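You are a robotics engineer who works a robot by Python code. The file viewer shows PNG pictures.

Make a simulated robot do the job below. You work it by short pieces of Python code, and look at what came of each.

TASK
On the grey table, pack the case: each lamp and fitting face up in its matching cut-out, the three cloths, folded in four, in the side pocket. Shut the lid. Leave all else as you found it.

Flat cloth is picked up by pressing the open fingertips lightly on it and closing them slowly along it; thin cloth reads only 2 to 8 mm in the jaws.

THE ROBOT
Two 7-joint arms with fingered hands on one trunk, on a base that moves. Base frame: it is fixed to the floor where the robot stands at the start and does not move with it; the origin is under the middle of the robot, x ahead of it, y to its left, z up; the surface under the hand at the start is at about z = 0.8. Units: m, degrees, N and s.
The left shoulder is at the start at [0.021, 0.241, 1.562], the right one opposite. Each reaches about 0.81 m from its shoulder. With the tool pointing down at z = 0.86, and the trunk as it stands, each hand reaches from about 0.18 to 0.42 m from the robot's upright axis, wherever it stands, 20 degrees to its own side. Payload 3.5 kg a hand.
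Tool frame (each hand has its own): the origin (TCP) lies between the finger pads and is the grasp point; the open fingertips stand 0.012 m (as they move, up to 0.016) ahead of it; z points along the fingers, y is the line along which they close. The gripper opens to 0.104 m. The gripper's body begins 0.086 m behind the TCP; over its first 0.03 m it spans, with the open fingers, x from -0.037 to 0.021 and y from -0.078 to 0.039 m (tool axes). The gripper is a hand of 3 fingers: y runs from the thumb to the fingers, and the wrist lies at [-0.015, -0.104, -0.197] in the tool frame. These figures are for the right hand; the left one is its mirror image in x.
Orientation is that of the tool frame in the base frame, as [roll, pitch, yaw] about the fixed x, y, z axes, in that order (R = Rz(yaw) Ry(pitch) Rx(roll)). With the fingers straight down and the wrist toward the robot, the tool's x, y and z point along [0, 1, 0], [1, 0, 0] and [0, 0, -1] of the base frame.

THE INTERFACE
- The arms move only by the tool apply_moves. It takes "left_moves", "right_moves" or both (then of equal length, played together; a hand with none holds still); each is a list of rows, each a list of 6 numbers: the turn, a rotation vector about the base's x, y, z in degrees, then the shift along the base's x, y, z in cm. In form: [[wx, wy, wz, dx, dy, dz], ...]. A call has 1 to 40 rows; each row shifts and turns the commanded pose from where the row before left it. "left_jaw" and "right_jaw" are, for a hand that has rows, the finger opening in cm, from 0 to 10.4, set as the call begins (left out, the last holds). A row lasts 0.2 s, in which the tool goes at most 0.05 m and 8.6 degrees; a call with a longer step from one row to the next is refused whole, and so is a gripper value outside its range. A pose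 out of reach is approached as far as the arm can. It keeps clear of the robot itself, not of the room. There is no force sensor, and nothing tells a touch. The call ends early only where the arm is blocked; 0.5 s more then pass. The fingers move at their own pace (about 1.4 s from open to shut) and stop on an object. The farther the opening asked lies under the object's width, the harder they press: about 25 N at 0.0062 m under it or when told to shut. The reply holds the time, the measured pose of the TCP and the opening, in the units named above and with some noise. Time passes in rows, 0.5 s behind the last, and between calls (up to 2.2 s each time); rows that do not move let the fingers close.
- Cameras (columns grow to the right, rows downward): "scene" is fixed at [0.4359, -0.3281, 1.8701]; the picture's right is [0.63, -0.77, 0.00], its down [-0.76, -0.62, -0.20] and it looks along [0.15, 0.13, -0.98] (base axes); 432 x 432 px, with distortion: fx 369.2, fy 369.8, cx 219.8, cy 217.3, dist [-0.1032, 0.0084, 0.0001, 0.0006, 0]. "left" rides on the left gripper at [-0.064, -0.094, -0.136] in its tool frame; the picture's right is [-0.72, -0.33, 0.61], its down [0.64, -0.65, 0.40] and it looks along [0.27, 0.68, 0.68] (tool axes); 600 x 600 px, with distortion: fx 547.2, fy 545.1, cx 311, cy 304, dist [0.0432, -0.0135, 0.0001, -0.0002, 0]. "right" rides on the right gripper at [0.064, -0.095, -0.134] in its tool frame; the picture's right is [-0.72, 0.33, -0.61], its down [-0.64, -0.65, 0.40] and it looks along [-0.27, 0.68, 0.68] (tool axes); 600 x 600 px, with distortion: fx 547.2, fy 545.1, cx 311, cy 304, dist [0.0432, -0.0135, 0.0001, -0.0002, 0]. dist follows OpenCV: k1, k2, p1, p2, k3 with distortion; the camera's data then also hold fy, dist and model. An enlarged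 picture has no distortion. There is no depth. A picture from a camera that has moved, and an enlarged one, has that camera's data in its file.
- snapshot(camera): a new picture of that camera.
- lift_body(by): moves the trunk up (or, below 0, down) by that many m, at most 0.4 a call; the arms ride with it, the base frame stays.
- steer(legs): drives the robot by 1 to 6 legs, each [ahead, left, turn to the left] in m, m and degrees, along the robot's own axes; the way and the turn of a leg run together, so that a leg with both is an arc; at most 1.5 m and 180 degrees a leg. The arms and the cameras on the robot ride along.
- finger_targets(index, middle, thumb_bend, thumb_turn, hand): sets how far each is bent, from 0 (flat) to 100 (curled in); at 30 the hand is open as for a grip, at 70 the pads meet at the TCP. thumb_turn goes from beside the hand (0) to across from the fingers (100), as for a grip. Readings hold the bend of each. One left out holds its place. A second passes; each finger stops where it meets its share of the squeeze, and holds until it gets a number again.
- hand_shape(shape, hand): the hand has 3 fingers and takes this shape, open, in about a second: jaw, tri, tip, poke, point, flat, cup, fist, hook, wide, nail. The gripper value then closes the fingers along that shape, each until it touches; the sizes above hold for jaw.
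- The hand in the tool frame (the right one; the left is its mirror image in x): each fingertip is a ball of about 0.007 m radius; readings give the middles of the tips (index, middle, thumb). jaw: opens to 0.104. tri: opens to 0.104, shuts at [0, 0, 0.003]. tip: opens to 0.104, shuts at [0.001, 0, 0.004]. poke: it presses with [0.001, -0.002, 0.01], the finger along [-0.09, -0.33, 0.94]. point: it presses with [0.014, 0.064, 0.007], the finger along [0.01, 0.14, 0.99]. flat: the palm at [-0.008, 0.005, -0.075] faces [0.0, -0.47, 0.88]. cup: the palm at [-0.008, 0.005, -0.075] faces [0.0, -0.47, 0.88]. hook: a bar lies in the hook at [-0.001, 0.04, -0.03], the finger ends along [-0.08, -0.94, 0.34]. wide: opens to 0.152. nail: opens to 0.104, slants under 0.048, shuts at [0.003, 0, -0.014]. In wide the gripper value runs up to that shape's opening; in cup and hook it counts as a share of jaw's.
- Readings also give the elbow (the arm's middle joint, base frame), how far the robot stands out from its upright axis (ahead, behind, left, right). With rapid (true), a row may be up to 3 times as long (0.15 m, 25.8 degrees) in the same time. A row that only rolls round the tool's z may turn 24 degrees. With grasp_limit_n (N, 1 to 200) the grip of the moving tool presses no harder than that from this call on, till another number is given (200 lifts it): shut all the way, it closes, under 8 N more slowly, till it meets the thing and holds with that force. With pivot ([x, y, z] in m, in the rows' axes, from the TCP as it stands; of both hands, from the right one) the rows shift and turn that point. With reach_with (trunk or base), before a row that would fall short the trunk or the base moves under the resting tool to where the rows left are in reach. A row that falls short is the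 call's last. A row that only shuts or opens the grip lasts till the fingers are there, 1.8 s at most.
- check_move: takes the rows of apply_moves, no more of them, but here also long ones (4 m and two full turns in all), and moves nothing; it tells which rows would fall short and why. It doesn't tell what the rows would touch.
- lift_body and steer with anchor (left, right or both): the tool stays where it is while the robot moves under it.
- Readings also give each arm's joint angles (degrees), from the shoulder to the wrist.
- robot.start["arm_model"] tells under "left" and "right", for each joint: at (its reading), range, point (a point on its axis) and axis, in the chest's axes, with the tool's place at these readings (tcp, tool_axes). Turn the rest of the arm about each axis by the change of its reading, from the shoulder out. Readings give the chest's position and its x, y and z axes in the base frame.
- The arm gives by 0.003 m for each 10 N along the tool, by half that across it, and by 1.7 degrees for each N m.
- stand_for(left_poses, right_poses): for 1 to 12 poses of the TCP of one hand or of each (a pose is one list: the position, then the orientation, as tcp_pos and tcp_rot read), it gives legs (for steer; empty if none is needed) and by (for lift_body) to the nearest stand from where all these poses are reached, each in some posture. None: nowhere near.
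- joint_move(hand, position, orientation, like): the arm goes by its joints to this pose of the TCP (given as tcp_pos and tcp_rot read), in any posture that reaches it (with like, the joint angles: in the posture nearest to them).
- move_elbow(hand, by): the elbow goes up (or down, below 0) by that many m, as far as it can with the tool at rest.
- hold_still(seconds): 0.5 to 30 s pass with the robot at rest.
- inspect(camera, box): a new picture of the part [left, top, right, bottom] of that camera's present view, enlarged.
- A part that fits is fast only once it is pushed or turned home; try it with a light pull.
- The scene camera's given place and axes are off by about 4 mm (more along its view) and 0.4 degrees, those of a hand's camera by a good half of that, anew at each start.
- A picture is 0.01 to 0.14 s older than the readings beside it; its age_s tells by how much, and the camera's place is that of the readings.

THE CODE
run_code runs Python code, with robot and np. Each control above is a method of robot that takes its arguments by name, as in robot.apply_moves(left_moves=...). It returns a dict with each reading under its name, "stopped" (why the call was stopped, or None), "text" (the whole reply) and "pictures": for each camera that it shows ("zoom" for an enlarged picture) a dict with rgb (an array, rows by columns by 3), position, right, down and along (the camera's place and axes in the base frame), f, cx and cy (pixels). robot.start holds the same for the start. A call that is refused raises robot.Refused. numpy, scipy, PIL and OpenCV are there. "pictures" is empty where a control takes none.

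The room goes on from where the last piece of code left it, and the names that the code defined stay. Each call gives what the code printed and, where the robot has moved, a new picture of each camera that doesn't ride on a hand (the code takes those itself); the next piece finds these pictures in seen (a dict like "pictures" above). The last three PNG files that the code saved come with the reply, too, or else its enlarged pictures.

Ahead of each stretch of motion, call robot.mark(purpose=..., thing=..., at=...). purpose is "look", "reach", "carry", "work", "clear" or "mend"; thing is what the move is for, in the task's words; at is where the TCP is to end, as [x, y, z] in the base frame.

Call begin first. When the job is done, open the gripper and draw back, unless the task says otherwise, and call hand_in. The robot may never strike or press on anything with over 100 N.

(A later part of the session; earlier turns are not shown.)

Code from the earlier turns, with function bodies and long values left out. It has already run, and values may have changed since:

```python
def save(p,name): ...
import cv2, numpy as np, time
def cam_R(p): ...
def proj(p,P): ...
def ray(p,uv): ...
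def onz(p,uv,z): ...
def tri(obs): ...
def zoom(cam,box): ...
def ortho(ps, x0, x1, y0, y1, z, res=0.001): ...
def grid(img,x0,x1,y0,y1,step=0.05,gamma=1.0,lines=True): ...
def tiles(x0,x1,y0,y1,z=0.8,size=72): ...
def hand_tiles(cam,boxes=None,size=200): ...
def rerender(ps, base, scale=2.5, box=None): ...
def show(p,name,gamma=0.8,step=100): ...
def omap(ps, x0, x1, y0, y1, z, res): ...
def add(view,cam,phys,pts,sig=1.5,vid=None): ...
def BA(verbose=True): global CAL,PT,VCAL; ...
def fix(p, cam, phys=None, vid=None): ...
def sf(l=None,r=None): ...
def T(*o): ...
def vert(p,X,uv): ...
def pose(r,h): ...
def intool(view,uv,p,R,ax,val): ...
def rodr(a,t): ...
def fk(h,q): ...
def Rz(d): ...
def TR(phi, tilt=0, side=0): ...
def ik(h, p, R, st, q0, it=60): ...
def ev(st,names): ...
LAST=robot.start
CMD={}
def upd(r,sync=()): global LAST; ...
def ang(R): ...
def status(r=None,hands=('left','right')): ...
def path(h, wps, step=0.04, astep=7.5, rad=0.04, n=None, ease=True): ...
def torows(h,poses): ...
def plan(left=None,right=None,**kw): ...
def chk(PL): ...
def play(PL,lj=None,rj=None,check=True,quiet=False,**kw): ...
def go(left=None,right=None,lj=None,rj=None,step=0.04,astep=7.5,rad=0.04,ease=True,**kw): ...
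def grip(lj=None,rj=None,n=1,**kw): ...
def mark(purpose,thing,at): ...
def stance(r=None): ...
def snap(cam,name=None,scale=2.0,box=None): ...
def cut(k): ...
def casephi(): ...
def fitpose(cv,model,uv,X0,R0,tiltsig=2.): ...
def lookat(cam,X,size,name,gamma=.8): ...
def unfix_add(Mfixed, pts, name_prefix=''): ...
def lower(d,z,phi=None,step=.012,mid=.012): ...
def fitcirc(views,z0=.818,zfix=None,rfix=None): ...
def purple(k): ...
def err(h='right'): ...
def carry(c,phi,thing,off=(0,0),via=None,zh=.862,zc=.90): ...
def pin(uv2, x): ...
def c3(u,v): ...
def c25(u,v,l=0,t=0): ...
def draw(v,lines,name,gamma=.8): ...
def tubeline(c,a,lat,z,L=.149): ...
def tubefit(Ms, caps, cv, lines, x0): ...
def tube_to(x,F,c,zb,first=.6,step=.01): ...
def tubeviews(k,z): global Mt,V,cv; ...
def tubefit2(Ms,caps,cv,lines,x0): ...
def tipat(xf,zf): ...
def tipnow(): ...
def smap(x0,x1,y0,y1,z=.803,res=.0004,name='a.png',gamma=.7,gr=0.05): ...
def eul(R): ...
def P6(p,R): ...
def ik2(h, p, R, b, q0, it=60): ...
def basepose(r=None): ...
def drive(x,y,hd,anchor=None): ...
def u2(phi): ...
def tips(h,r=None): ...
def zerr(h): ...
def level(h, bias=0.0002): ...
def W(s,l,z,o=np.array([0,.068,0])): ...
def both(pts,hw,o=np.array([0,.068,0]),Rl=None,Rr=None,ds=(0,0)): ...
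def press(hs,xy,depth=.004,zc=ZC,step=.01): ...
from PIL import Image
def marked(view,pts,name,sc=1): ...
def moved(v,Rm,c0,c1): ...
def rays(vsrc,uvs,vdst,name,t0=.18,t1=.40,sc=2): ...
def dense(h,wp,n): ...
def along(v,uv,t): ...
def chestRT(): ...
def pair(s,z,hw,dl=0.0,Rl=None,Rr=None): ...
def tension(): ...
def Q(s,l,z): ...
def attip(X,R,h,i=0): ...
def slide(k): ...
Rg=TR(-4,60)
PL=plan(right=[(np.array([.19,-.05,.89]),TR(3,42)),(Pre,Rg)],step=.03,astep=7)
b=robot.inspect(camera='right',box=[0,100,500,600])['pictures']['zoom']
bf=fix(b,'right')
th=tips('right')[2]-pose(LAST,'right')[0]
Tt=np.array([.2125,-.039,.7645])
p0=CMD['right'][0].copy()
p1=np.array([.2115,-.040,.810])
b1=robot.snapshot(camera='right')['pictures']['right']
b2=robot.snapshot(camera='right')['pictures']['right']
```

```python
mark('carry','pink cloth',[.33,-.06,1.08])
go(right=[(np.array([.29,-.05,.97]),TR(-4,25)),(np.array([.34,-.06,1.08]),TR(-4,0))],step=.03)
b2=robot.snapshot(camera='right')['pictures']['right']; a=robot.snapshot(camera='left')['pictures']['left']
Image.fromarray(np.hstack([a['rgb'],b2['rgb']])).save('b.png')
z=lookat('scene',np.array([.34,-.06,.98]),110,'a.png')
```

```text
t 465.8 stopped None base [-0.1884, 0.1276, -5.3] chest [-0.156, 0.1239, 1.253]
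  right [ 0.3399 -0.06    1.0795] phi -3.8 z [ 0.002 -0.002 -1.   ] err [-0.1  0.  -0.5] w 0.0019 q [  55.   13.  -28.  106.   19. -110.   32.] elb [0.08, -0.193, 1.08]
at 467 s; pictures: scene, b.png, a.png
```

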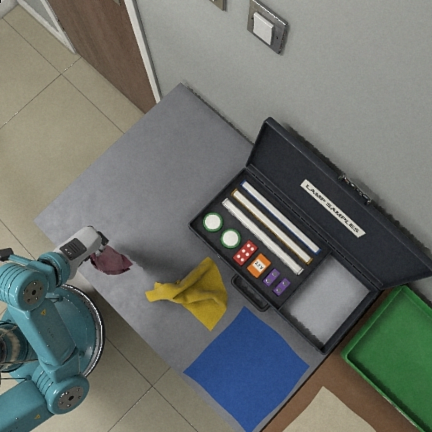

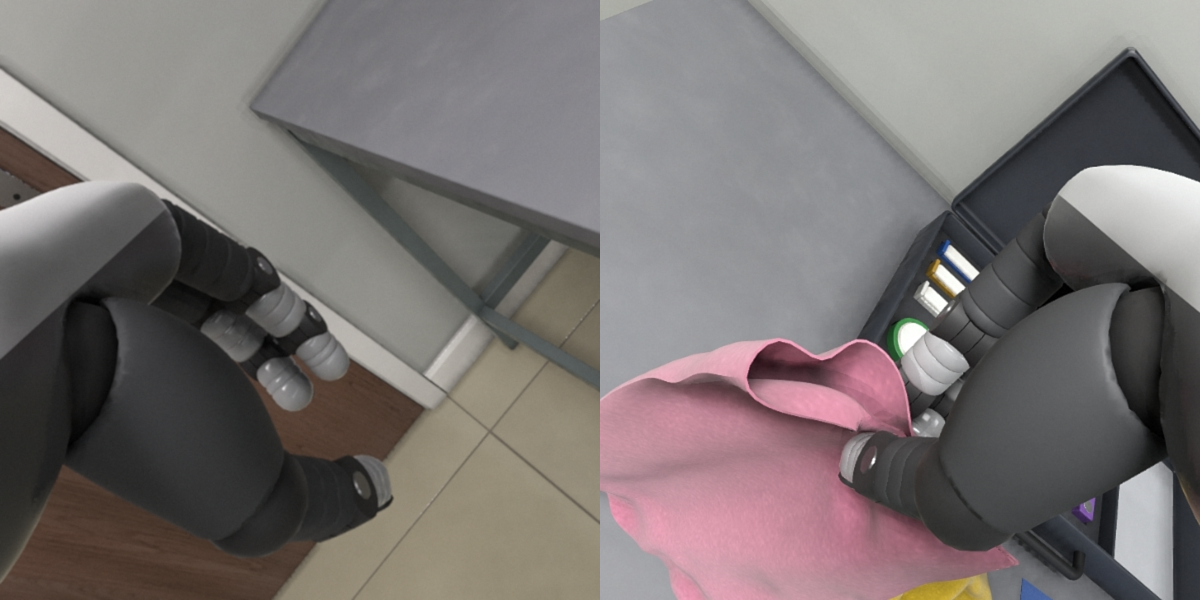

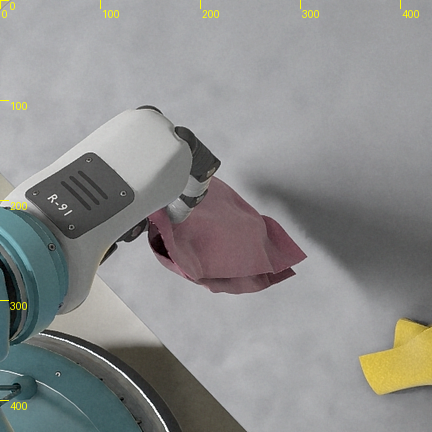

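```python
Mp=smap(.46,.80,-.70,-.44,z=.852,res=.0004,gr=.02,name='a.png'); Mq=smap(.46,.80,-.70,-.44,z=.805,res=.0004,gr=.02,name='b.png')
mark('carry','pink cloth',[.70,-.585,1.07])
go(right=[(np.array([.39,-.10,1.115]),TR(-4.5,12))],step=.03)
drive(.04,-.33,-5.3)
```

```text
t 469.1 stopped None base [-0.1884, 0.1276, -5.3] chest [-0.1558, 0.124, 1.253]
  right [ 0.3904 -0.1001  1.1141] phi -4.7 z [ 0.206 -0.015 -0.979] err [ 0.4 -0.1 -0.9] w 0.0019 q [ 57.  17. -26. 103.  17. -98.  28.] elb [0.08, -0.214, 1.09]
t 472.6 stopped None base [0.0401, -0.3323, -5.8] chest [0.0745, -0.3337, 1.2531]
  left [ 0.4662 -0.0562  0.9699] phi -20.8 z [ 0.078 -0.031 -0.996] err [0. 0. 0.] w 0.0278 q [ 15.  88. -31. 135.  42. -44.  49.] elb [0.176, 0.201, 1.23]
  right [ 0.6183 -0.5618  1.1141] phi -5.2 z [ 0.207 -0.017 -0.978] err [0. 0. 0.] w 0.0019 q [ 57.  17. -26. 103.  17. -98.  28.] elb [0.307, -0.674, 1.09]
base [ 0.042 -0.33  -5.654  1.253]
at 473 s; pictures: scene, a.png, b.png
```

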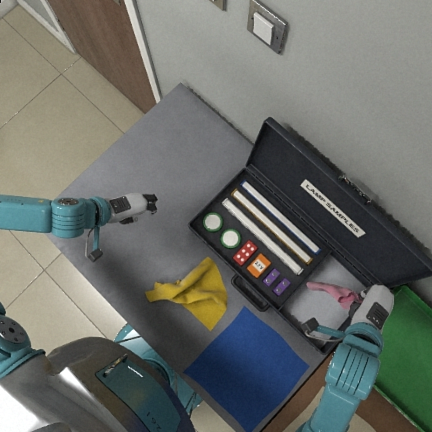

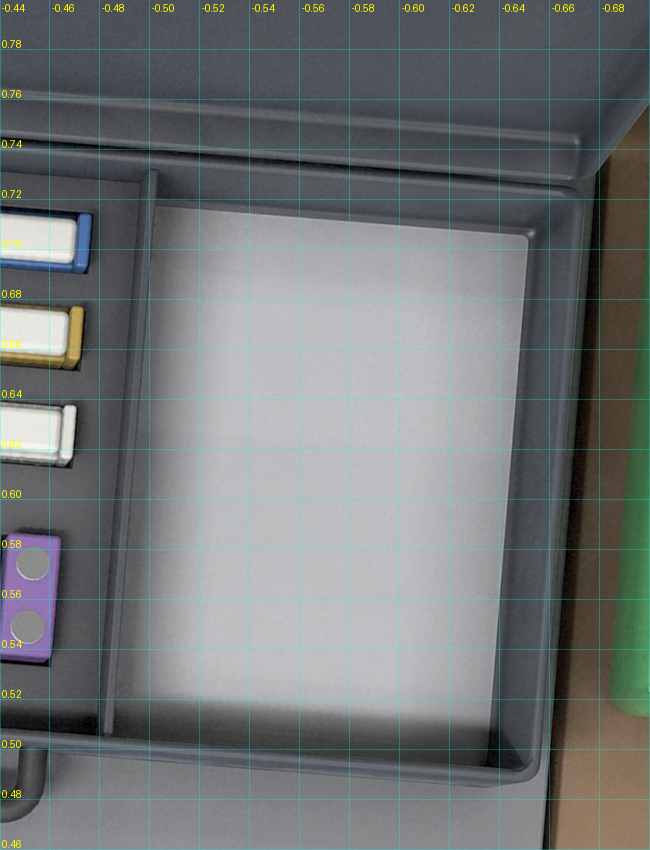

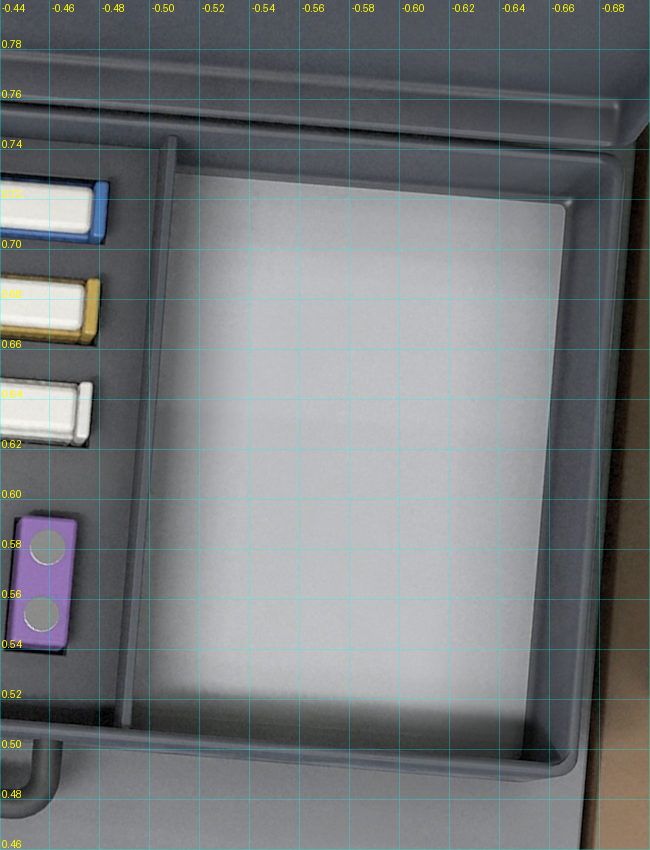

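```python
robot.hold_still(seconds=1)
zs=lookat('scene',np.array([.62,-.56,.98]),100,'a.png'); zf=fix(zs,'scene')
VB=snap('right','b.png',1.5); VBf=fix(VB,'right')
```

```text
at 476 s; pictures: scene, a.png, b.png
```

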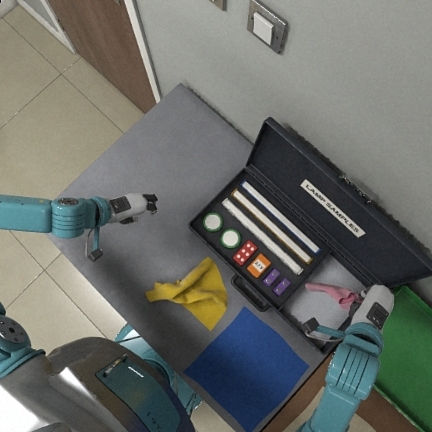

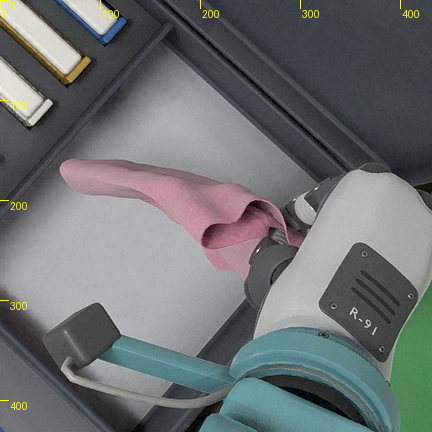

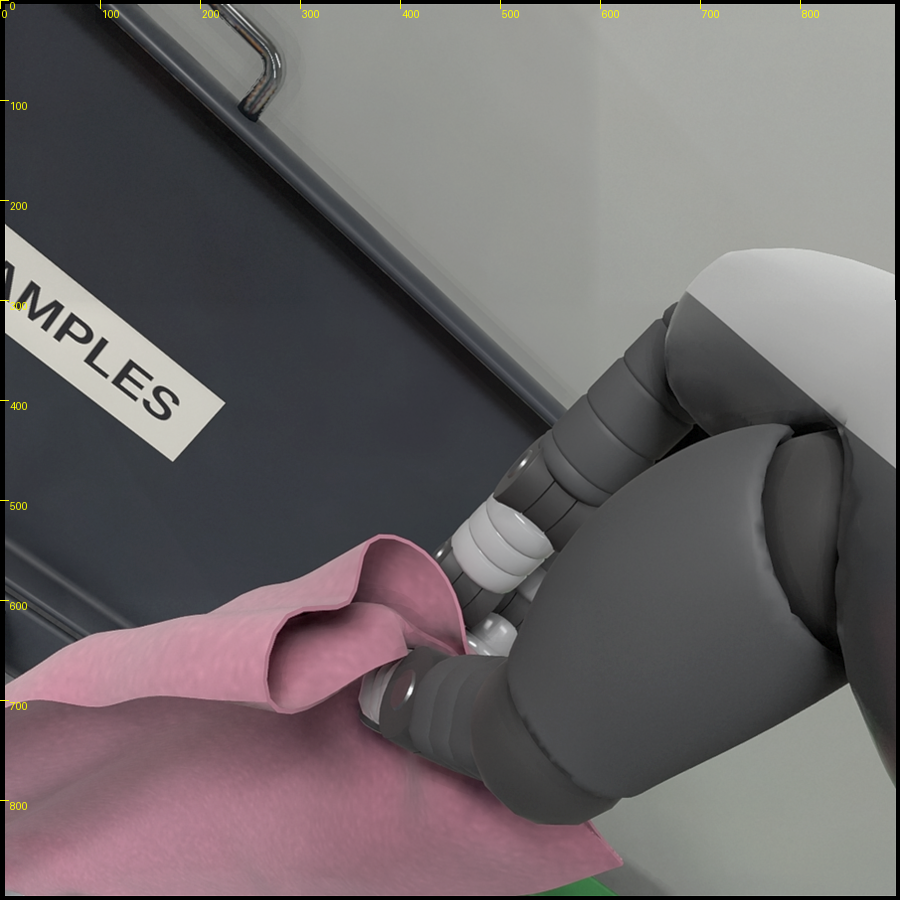

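```python
a=robot.snapshot(camera='left')['pictures']['left']; af=fix(a,'left'); print(proj(af,np.array([.62,-.56,.89])),proj(af,np.array([.62,-.56,1.1])))
Image.fromarray(a['rgb']).save('a.png')
print(onz(zf,(60,170),.885),onz(zf,(60,170),.90))
```

```text
[ 744.9079 -325.5015] [ 595.8209 -723.9207]
[ 0.5992 -0.4949  0.885 ] [ 0.5967 -0.4924  0.9   ]
at 476 s; pictures: a.png
```

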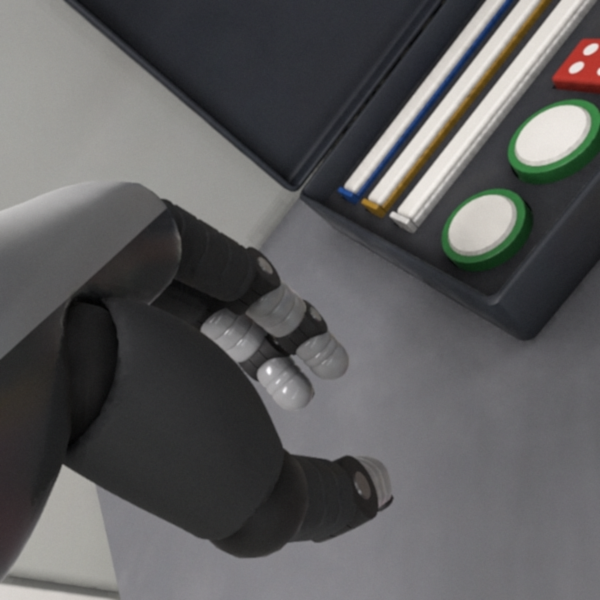

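```python
P0=np.array([.50,-.5685,0]); pu=u2(-4.4); pn=u2(85.6)
def PK(s,l,z): return P0+pu*s+pn*l+[0,0,z]
PL=plan(right=[(PK(.20,-.009,1.105),TR(-4.4,12)),(PK(.205,-.009,1.035),None),(PK(.115,-.009,.935),TR(-4.4,4)),(PK(.045,-.009,.875),TR(-4.4,0))],step=.02,rad=.025); print(chk(PL))
mark('work','pink cloth',PK(.045,-.009,.875)); play(PL)
v=smap(.46,.80,-.70,-.44,z=.807,gr=.02)
b=robot.snapshot(camera='right')['pictures']['right']; Image.fromarray(b['rgb']).save('b.png')
```

```text
every row is in reach
right fingertips at the last pose, as now bent (base frame): [[0.541, -0.577, 0.873], [0.538, -0.59, 0.873], [0.527, -0.579, 0.873]]
t 480.4 stopped None base [0.0403, -0.3326, -5.8] chest [0.0744, -0.3337, 1.2529]
  right [ 0.5442 -0.5808  0.8755] phi -4.5 z [ 0.004  0.001 -1.   ] err [0.  0.1 0.5] w 0.0019 q [ 28.  23. -28. 102.  14. -78.  30.] elb [0.19, -0.694, 0.999]
at 481 s; pictures: scene, a.png, b.png
```

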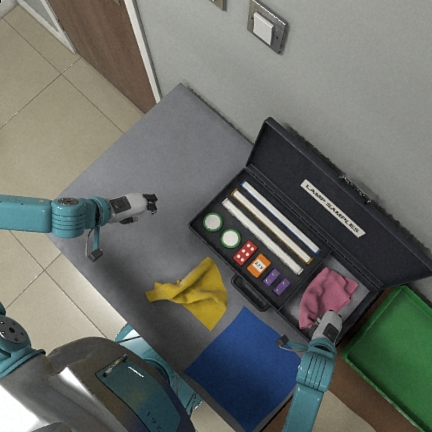

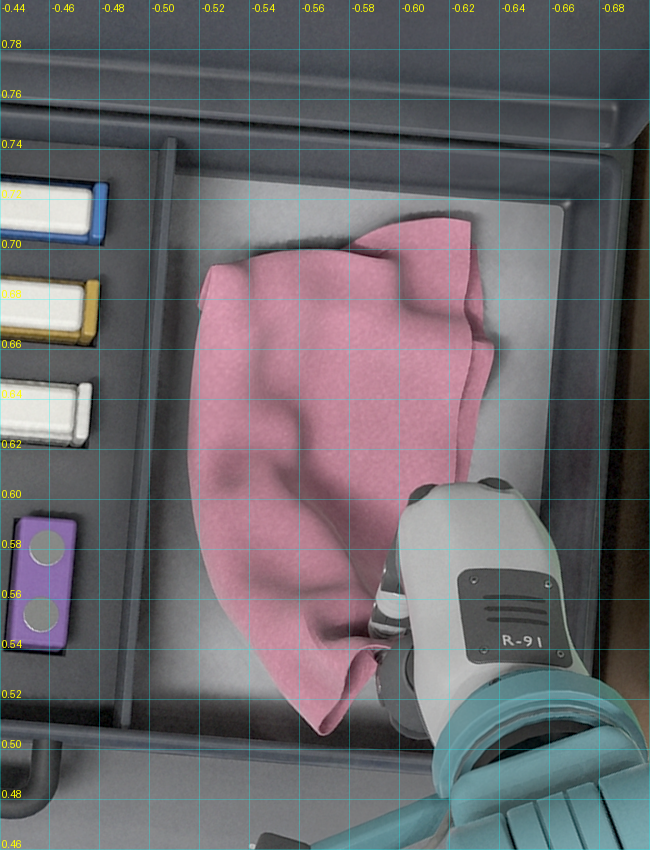

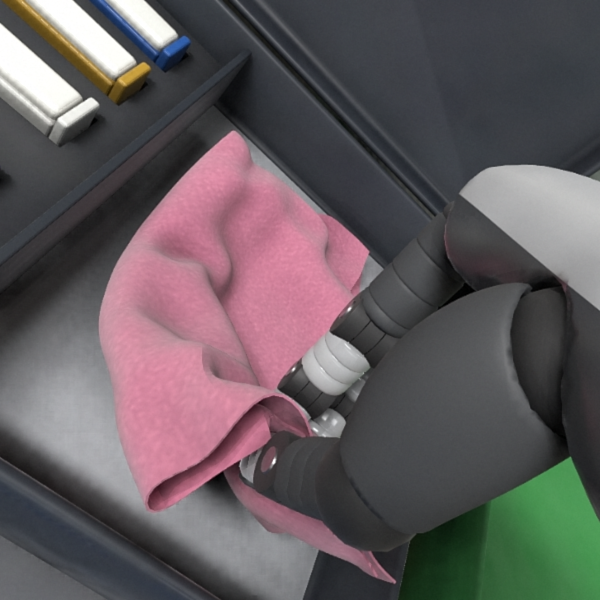

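```python
PL=plan(right=[(PK(.09,-.007,.905),None),(PK(.15,-.005,.885),None),(PK(.179,-.004,.853),TR(-4.4,2)),(PK(.179,-.004,.84),None)],step=.016,rad=.02); print(chk(PL))
mark('work','pink cloth',PK(.179,-.004,.84)); play(PL)
v=smap(.46,.80,-.70,-.44,z=.815,gr=.02)
b=robot.snapshot(camera='right')['pictures']['right']; Image.fromarray(b['rgb']).save('b.png')
```

```text
every row is in reach
right fingertips at the last pose, as now bent (base frame): [[0.675, -0.582, 0.838], [0.672, -0.595, 0.838], [0.661, -0.584, 0.838]]
t 484.2 stopped None base [0.0403, -0.3326, -5.8] chest [0.0745, -0.3336, 1.2529]
  right [ 0.678  -0.5861  0.84  ] phi -4.4 z [ 0.036 -0.006 -0.999] err [-0.2  0.1  0. ] w 0.0019 q [ 49.  10. -30.  55.  14. -54.  20.] elb [0.29, -0.636, 1.051]
at 484 s; pictures: scene, a.png, b.png
```

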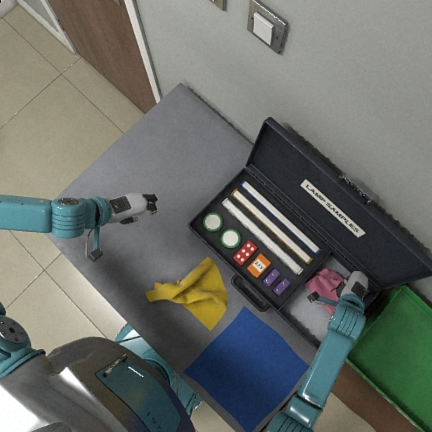

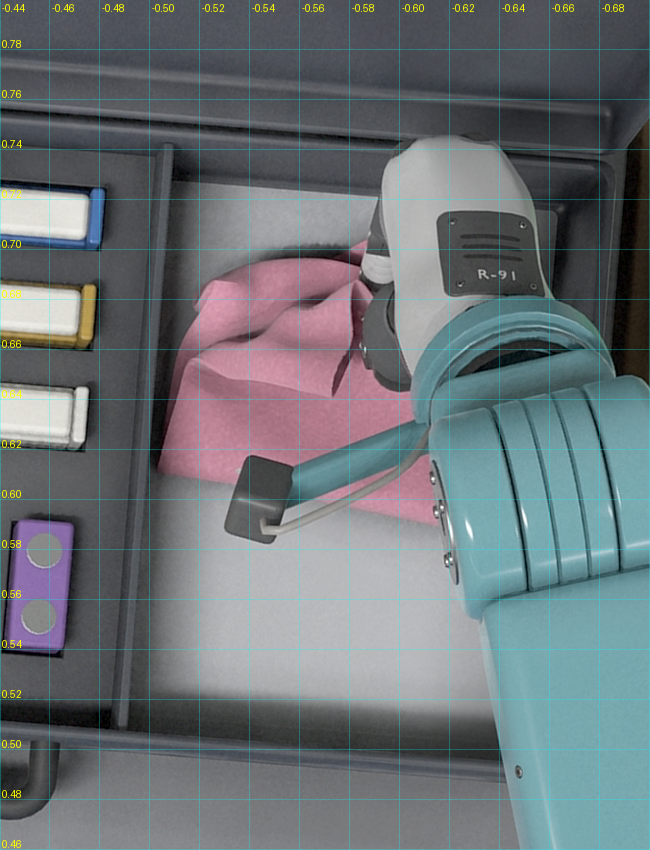

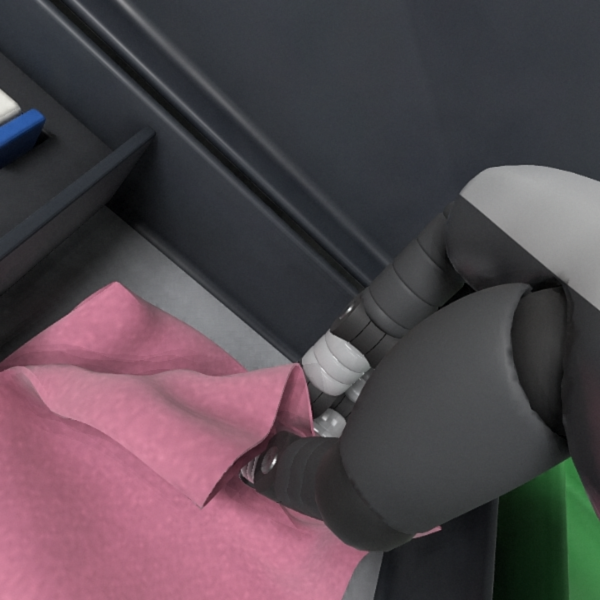

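```python
mark('clear','pink cloth',PK(.17,0,.90))
go(right=[(PK(.186,-.002,.833),TR(-4.4,4))],rj=2.6,step=.003,ease=False,quiet=True)
grip(rj=2.6,n=1,quiet=True)
go(right=[(PK(.186,-.002,.86),None),(PK(.165,-.01,.90),TR(-4.4,10))],step=.015,rad=.01)
v=smap(.52,.78,-.70,-.46,z=.815,gr=.02,res=.0003)
b=robot.snapshot(camera='right')['pictures']['right']; Image.fromarray(b['rgb']).save('b.png')
```

```text
t 488.2 stopped None base [0.0403, -0.3326, -5.8] chest [0.0744, -0.3337, 1.2528]
  right [ 0.6627 -0.5911  0.9001] phi -4.5 z [ 0.168 -0.017 -0.986] err [-1.   0.   0.1] w 0.0262 q [ 42.  16. -28.  78.  11. -62.  24.] elb [0.259, -0.663, 1.03]
at 488 s; pictures: scene, a.png, b.png
```

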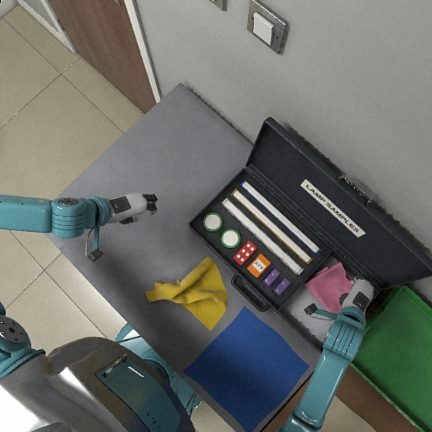

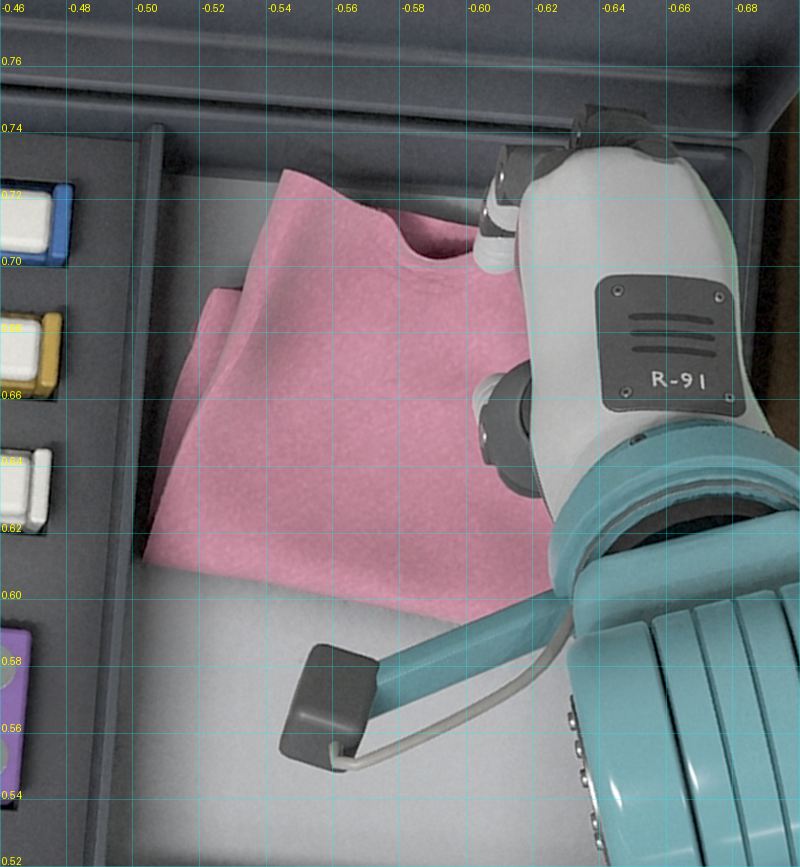

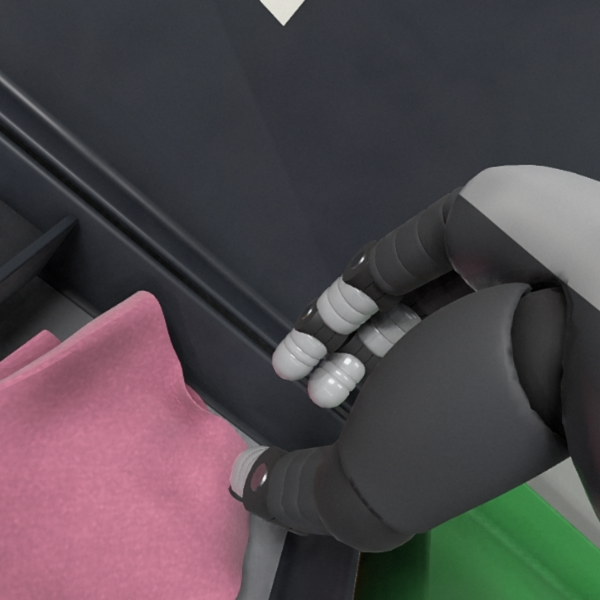

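```python
mark('reach','blue cloth',[.215,-.62,.812])
go(right=[(np.array([.60,-.57,.95]),TR(0,15)),(np.array([.50,-.47,.99]),TR(10,25))],left=[(np.array([.48,-.16,.99]),TR(-20,25))],step=.035)
b=robot.snapshot(camera='right')['pictures']['right']; Image.fromarray(b['rgb']).save('b.png')
for tl,ph in ((50,12),(70,12)):
    sf([P6(np.array([.225,-.41,.812]),TR(-4.5-ph,50)),P6(np.array([.195,-.41,.812]),TR(-4.5-ph,tl)),P6(np.array([.39,-.425,.83]),TR(-4.5-ph,0))],[P6(np.array([.21,-.62,.812]),TR(-4.5+ph,50)),P6(np.array([.178,-.62,.812]),TR(-4.5+ph,tl)),P6(np.array([.375,-.635,.83]),TR(-4.5+ph,0))])
```

```text
t 490.5 stopped None base [0.0403, -0.3326, -5.8] chest [0.0745, -0.3336, 1.2529]
  left [ 0.4795 -0.1597  0.9897] phi -20.1 z [ 0.4   -0.142 -0.906] err [-0.5  0.3 -0.3] w 0.0278 q [ 12.  63. -33. 144.   4. -57.  59.] elb [0.184, 0.161, 1.105]
  right [ 0.4993 -0.4693  0.9908] phi 10.1 z [ 0.414  0.075 -0.907] err [-0.7  0.7  0.8] w 0.0262 q [ 19.  21. -34. 132.  -1. -73.  30.] elb [0.153, -0.678, 0.979]
legs: [[-0.15, -0.075, 0.0]]
by: 0.0
legs: [[-0.15, -0.15, 0.0]]
by: -0.1
at 491 s; pictures: scene, b.png
```

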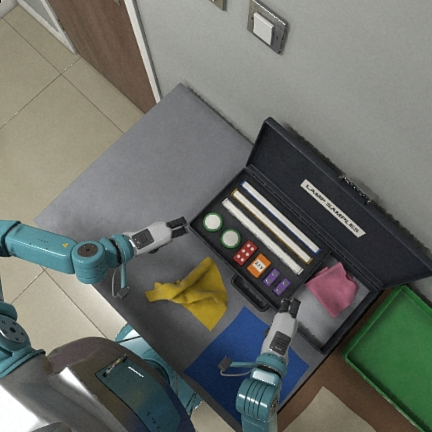

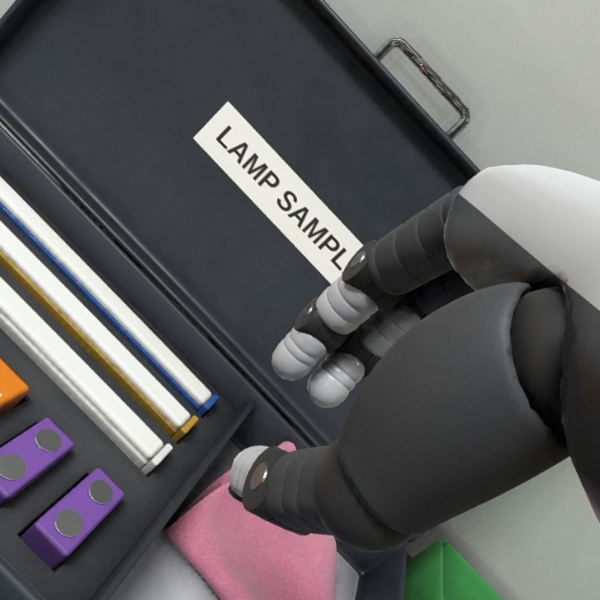

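```python
VH1=fix(robot.inspect(camera='right',box=[320,0,520,200])['pictures']['zoom'],'right'); VH1w=snap('right',None,1.5); VH1w=fix(VH1w,'right')
v=smap(.55,.76,-.69,-.47,z=.815,gr=.02,res=.00025)
Image.fromarray(b['rgb'][420:600,140:380]).resize((960,720),Image.BICUBIC).save('b.png')
```

```text
at 491 s; pictures: a.png, b.png
```

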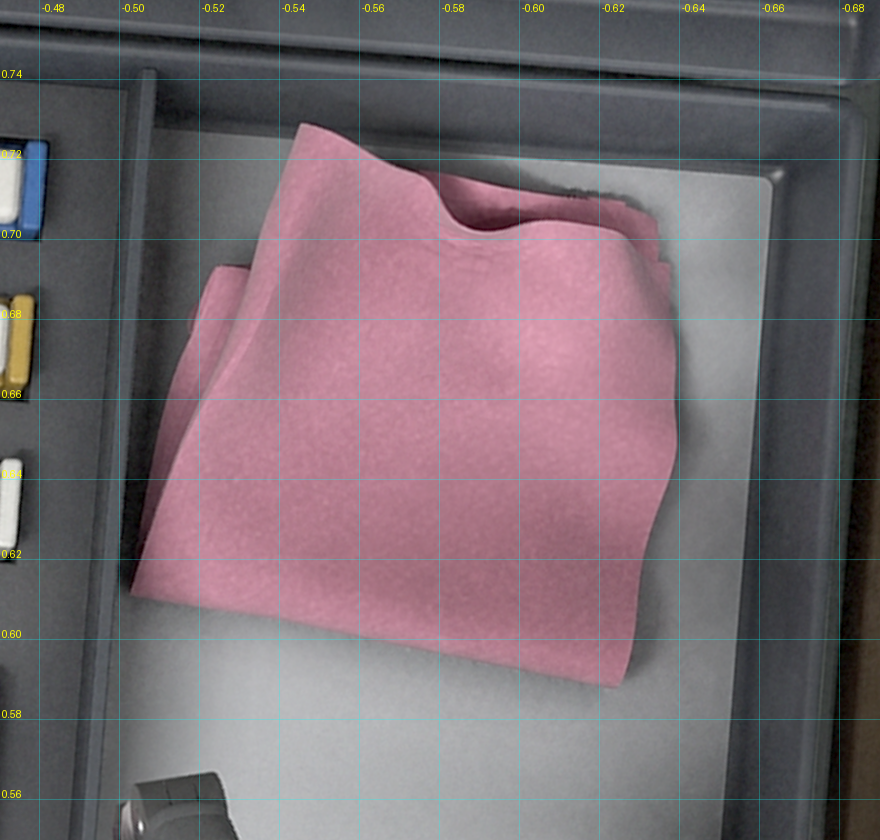

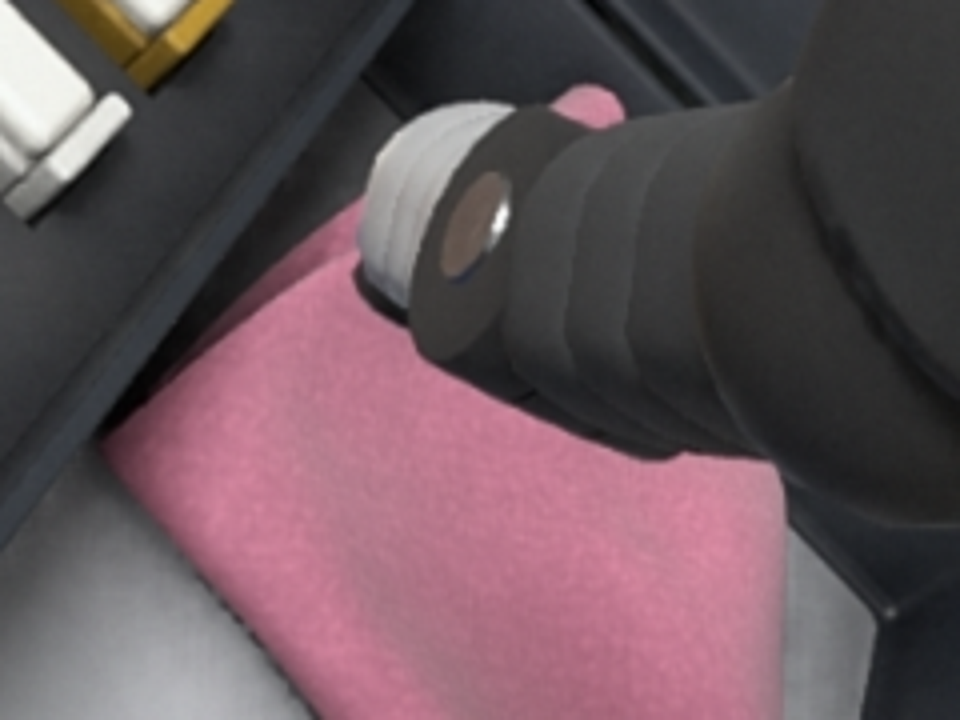

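```python
print(T((v,(0,0)) if False else (fix(b,'right'),(287,442)),(fix(lookat('scene',np.array([.72,-.545,.82]),40,'c.png'),'scene'),(216,216))))
for bx in (-.15,-.19,-.23):
  for ph in (10,18):
    out=[]
    for h,sg,y0,q0 in (('left',-1,-.41,[-5,10,-30,80,20,30,-20]),('right',1,-.62,[-5,10,-30,80,20,30,-20])):
        q=np.array(q0,float); xe=.225+.075*y0
        for dx,z,tl in ((.03,.812,50),(0,.812,65),(.10,.93,35),(.21,.83,0)):
            q,e,m,pts=ik2(h,[xe+dx,y0-dx*.08,z],TR(-4.5+sg*ph,tl),(bx,-.495,-5.3,1.252),q); out.append((float(round(e,3)),round(m),int(q[1]),int(q[3]),int(q[5])))
    print(bx,ph,out)
```

```text
(array([ 0.7115, -0.5391,  0.8537]), array([0.6, 0.6]))
-0.15 10 [(0.0, 28, 5, 101, 20), (0.0, 36, 13, 87, 50), (0.0, 14, -1, 129, -39), (0.0, 28, 4, 87, -69), (0.0, 27, 3, 100, 19), (0.0, 35, 11, 86, 50), (0.0, 16, -1, 127, -40), (0.0, 27, 3, 84, -68)]
-0.15 18 [(0.0, 37, 13, 102, 18), (0.0, 42, 18, 87, 48), (0.0, 14, 2, 129, -40), (0.0, 29, 5, 86, -68), (0.0, 35, 12, 101, 17), (0.0, 40, 17, 87, 47), (0.0, 16, 1, 128, -40), (0.0, 27, 4, 83, -67)]
-0.19 10 [(0.0, 27, 4, 98, 16), (0.0, 35, 12, 84, 47), (0.0, 20, 0, 123, -41), (0.0, 27, 4, 75, -65), (0.0, 25, 1, 97, 16), (0.0, 33, 10, 83, 46), (0.0, 22, 0, 121, -41), (0.0, 26, 2, 71, -63)]
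-0.19 18 [(0.0, 36, 13, 99, 15), (0.0, 41, 17, 85, 45), (0.0, 20, 2, 123, -41), (0.0, 28, 4, 74, -64), (0.0, 33, 10, 97, 13), (0.0, 38, 15, 84, 44), (0.0, 23, 1, 121, -41), (0.0, 26, 3, 70, -62)]
-0.23 10 [(0.0, 26, 3, 94, 13), (0.0, 34, 11, 81, 44), (0.0, 23, 0, 116, -41), (0.0, 26, 2, 61, -59), (0.0, 23, 0, 92, 13), (0.0, 32, 8, 79, 44), (0.0, 22, 0, 113, -42), (0.0, 23, 0, 55, -57)]
-0.23 18 [(0.0, 36, 12, 94, 12), (0.0, 40, 16, 81, 42), (0.0, 27, 3, 116, -41), (0.0, 26, 3, 60, -58), (0.0, 32, 8, 92, 11), (0.0, 37, 13, 79, 41), (0.0, 25, 1, 113, -41), (0.0, 24, 0, 54, -55)]
at 491 s; pictures: c.png
```

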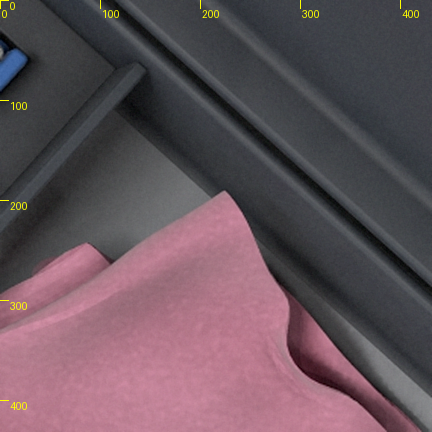

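```python
zc_=fix(lookat('scene',np.array([.72,-.545,.82]),40,'c.png'),'scene'); print(T((fix(b,'right'),(287,443)),(zc_,(224,192))))
drive(-.19,-.495,-5.3)
v=smap(.14,.50,-.70,-.33,gr=.02,res=.0004)
a=robot.snapshot(camera='left')['pictures']['left']; b=robot.snapshot(camera='right')['pictures']['right']
Image.fromarray(np.hstack([a['rgb'],b['rgb']])).save('b.png')
```

```text
(array([ 0.7192, -0.5401,  0.8483]), array([1.2, 1.2]))
t 492.8 stopped None base [-0.1918, -0.4937, -5.1] chest [-0.161, -0.4972, 1.2529]
  left [ 0.243  -0.3207  0.9903] phi -19.8 z [ 0.4   -0.14  -0.906] err [0. 0. 0.] w 0.0278 q [ 12.  63. -33. 144.   5. -57.  59.] elb [-0.054, -0.002, 1.106]
  right [ 0.2649 -0.6302  0.9905] phi 10.5 z [ 0.414  0.078 -0.907] err [0. 0. 0.] w 0.0262 q [ 19.  21. -34. 131.  -1. -73.  30.] elb [-0.08, -0.841, 0.978]
base [-0.194 -0.494 -5.296  1.253]
at 493 s; pictures: scene, c.png, a.png, b.png
```

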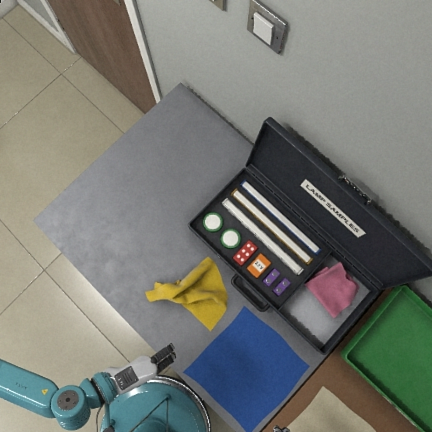

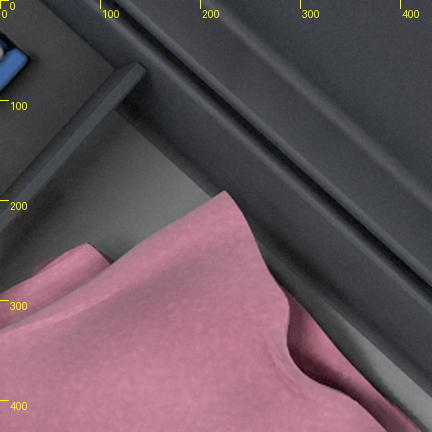

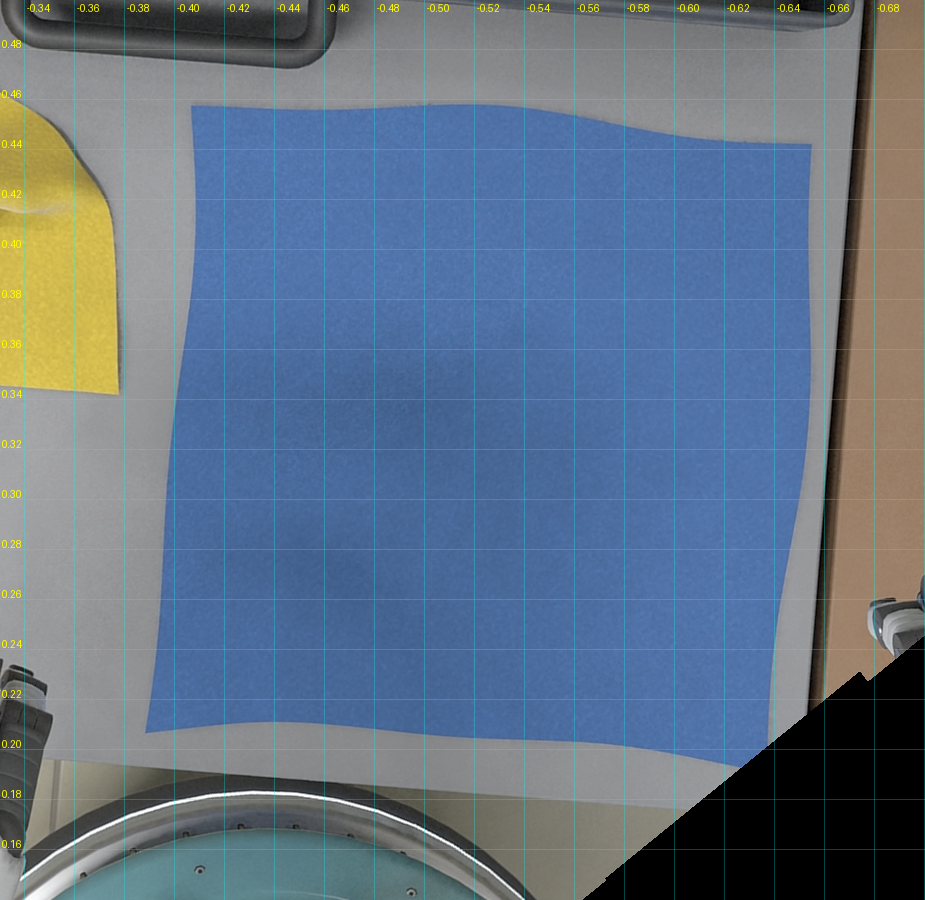

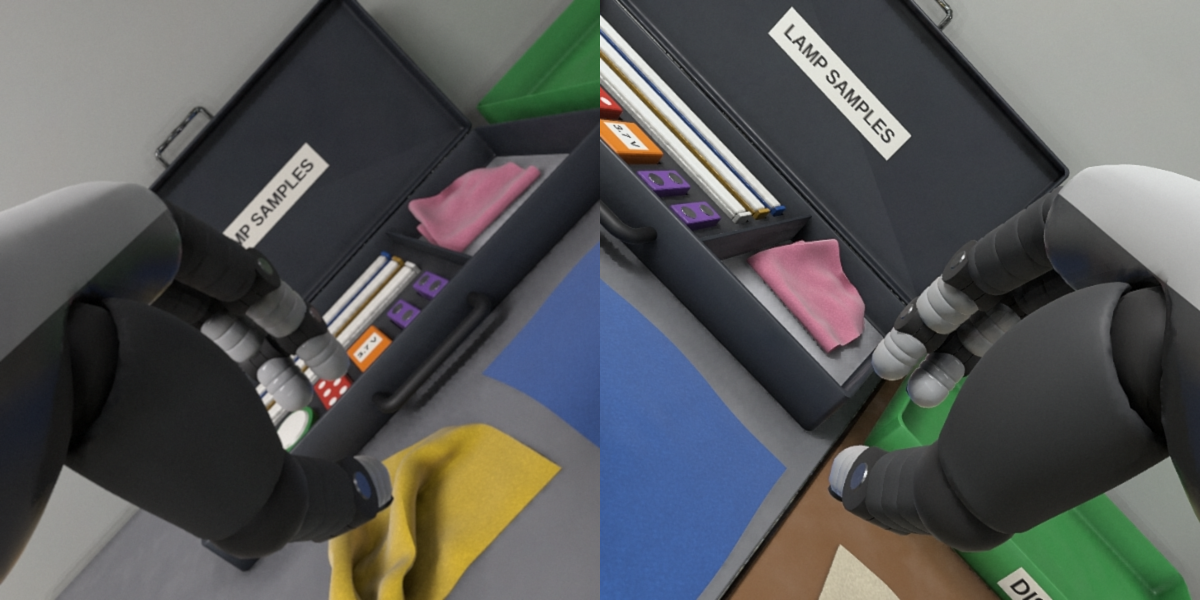

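```python
VH2=fix(a,'left'); VH3=fix(b,'right')
def xe(y): return .196+.078*(y+.35)
TU=u2(-4.5); PH=dict(left=-16.5,right=7.5); YC=dict(left=-.4105,right=-.6165); DC=dict(left=.041,right=.043)
FT=dict(left=np.array([.0025,.007,.004]),right=np.array([-.0025,.007,.004]))
def edgepose(h,d,z,tl,y=None):
    y=YC[h] if y is None else y; R=TR(PH[h],tl); F=np.array([xe(y),y,z])+TU*d
    return F-R@FT[h],R
mark('reach','blue cloth',edgepose('right',.043,.808,40)[0])
PL=plan(**{h:[edgepose(h,DC[h]-.01,.90,35),edgepose(h,DC[h],.835,40)] for h in PH},step=.035,rad=.02); print(chk(PL))
play(PL,lj=0,rj=0) if False else None
for h in PH: print(h,[np.round(w,3) for w in (PL[h][-1][0],)])
```

```text
every row is in reach
left fingertips at the last pose, as now bent (base frame): [[0.241, -0.426, 0.844], [0.246, -0.409, 0.844], [0.209, -0.409, 0.816]]
right fingertips at the last pose, as now bent (base frame): [[0.227, -0.61, 0.843], [0.23, -0.627, 0.844], [0.196, -0.621, 0.817]]
left [array([ 0.224, -0.414,  0.834])]
right [array([ 0.21 , -0.618,  0.834])]
at 493 s; pictures: scene
```

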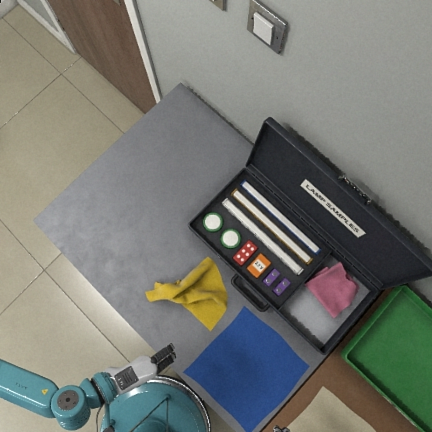

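```python
for h in PH: upd(robot.finger_targets(index=69,middle=69,thumb_bend=25,hand=h))
for h in PH: FT[h]=np.array(LAST[h+'_fingertips'])[:2].mean(0); print(h,LAST[h+'_fingertips'])
PL=plan(**{h:[edgepose(h,DC[h]-.012,.90,35),edgepose(h,DC[h],.83,40)] for h in PH},step=.035,rad=.02); print(chk(PL))
play(PL)
def both_cams(z=.803,pts=None,name='b.png'):
    global af,bf,a,b
    a=robot.snapshot(camera='left')['pictures']['left']; b=robot.snapshot(camera='right')['pictures']['right']; af=fix(a,'left'); bf=fix(b,'right')
    i1=marked(af,[[*t[:2],z] for t in tips('left')] if z else [],name); i2=marked(bf,[[*t[:2],z] for t in tips('right')] if z else [],name)
    Image.fromarray(np.hstack([np.array(i1),np.array(i2)])).save(name)
both_cams(); print(tips('left'),tips('right'))
```

```text
left [[-0.0057, 0.0088, 0.0041], [0.0102, 0.0088, 0.0039], [0.006, -0.062, -0.0002]]
right [[0.0056, 0.0096, 0.0045], [-0.0115, 0.0079, 0.0042], [-0.0058, -0.0587, 0.0007]]
every row is in reach
left fingertips at the last pose, as now bent (base frame): [[0.23, -0.422, 0.83], [0.235, -0.405, 0.83], [0.179, -0.394, 0.787]]
right fingertips at the last pose, as now bent (base frame): [[0.217, -0.611, 0.83], [0.218, -0.628, 0.83], [0.166, -0.63, 0.789]]
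t 498.2 stopped None base [-0.1922, -0.494, -5.1] chest [-0.161, -0.4973, 1.2526]
  left [ 0.2235 -0.4128  0.8271] phi -16.6 z [ 0.612 -0.188 -0.768] err [ 0.9  0.4 -0.3] w 0.0573 q [ -7.  29. -42. 110. -66. -35.  85.] elb [-0.143, -0.129, 0.978]
  right [ 0.208  -0.6182  0.8279] phi 7.2 z [ 0.636  0.085 -0.767] err [-0.3 -0.   0.2] w 0.0573 q [-14.  11. -28. 108. -62. -19.  64.] elb [-0.245, -0.776, 0.961]
[[ 0.2308 -0.421   0.8296]
 [ 0.2353 -0.4057  0.8297]
 [ 0.1795 -0.3934  0.7875]] [[ 0.2174 -0.6113  0.8306]
 [ 0.2182 -0.6285  0.8297]
 [ 0.1615 -0.6306  0.7885]]
at 498 s; pictures: scene, b.png
```

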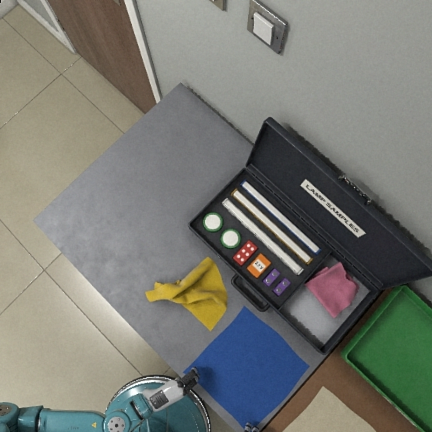

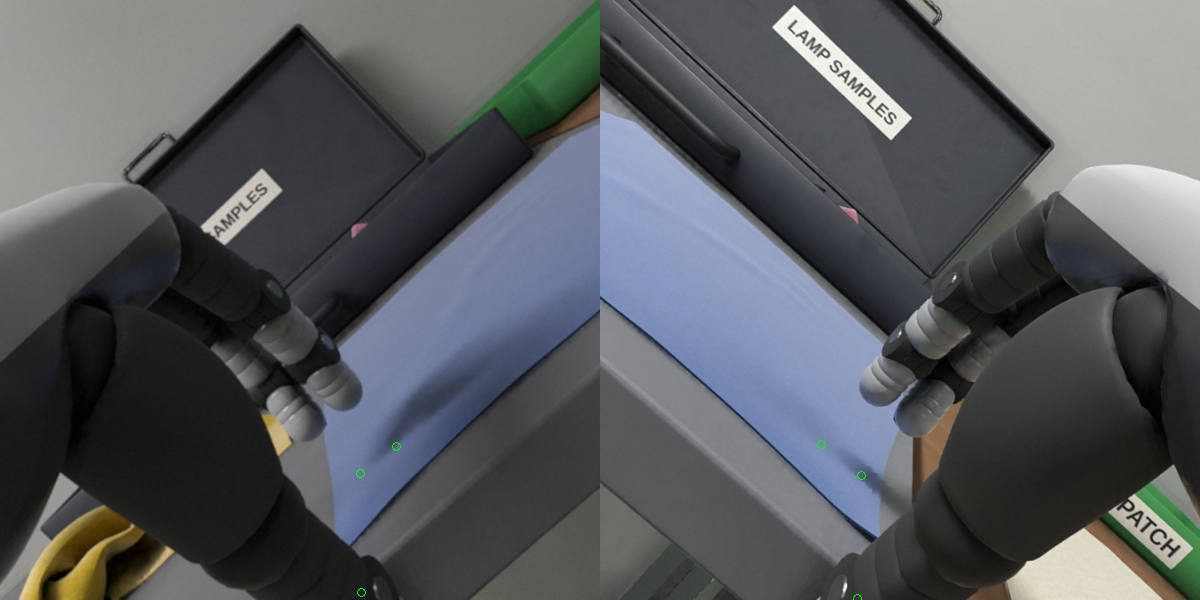

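```python
go(**{h:[edgepose(h,DC[h]-.001,.8073,40)] for h in PH},step=.01,quiet=True); print(tips('left'),tips('right'))
mark('work','blue cloth',edgepose('right',-.004,.8085,62)[0])
PL={h:dense(h,[edgepose(h,DC[h]+(-.004-DC[h])*k,.8073+(.0012 if k==1 else 0),40+22*k**1.5) for k in (.2,.4,.6,.8,.9,1)],8) for h in PH}; print(chk(PL)); play(PL)
print(tips('left'),tips('right')); both_cams(None)
v=smap(.12,.48,-.70,-.33,gr=.02,res=.0004)
```

```text
[[ 0.2292 -0.421   0.808 ]
 [ 0.2337 -0.4057  0.8081]
 [ 0.1779 -0.3933  0.766 ]] [[ 0.2161 -0.6113  0.8084]
 [ 0.2169 -0.6285  0.8075]
 [ 0.1594 -0.6316  0.7652]]
every row is in reach
left fingertips at the last pose, as now bent (base frame): [[0.185, -0.418, 0.808], [0.19, -0.402, 0.808], [0.153, -0.396, 0.748]]
right fingertips at the last pose, as now bent (base frame): [[0.17, -0.608, 0.809], [0.172, -0.625, 0.808], [0.135, -0.625, 0.747]]
t 501.8 stopped None base [-0.1922, -0.494, -5.1] chest [-0.1611, -0.4974, 1.2529]
  left [ 0.18   -0.4098  0.8028] phi -16.1 z [ 0.846 -0.252 -0.469] err [0.7 0.4 0.2] w 0.0576 q [  -5.   27.  -55.   86. -119.  -58.  136.] elb [-0.143, -0.141, 0.973]
  right [ 0.1626 -0.6143  0.8028] phi 7.6 z [ 0.875  0.121 -0.469] err [-0.4 -0.  -0. ] w 0.0576 q [  -7.   21.  -50.   85. -126.  -53.  138.] elb [-0.217, -0.822, 0.965]
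[[ 0.1851 -0.4194  0.8087]
 [ 0.1902 -0.4022  0.8087]
 [ 0.1532 -0.396   0.7475]] [[ 0.1702 -0.6076  0.8092]
 [ 0.1715 -0.6247  0.8078]
 [ 0.1339 -0.6255  0.747 ]]
at 502 s; pictures: scene, b.png, a.png
```

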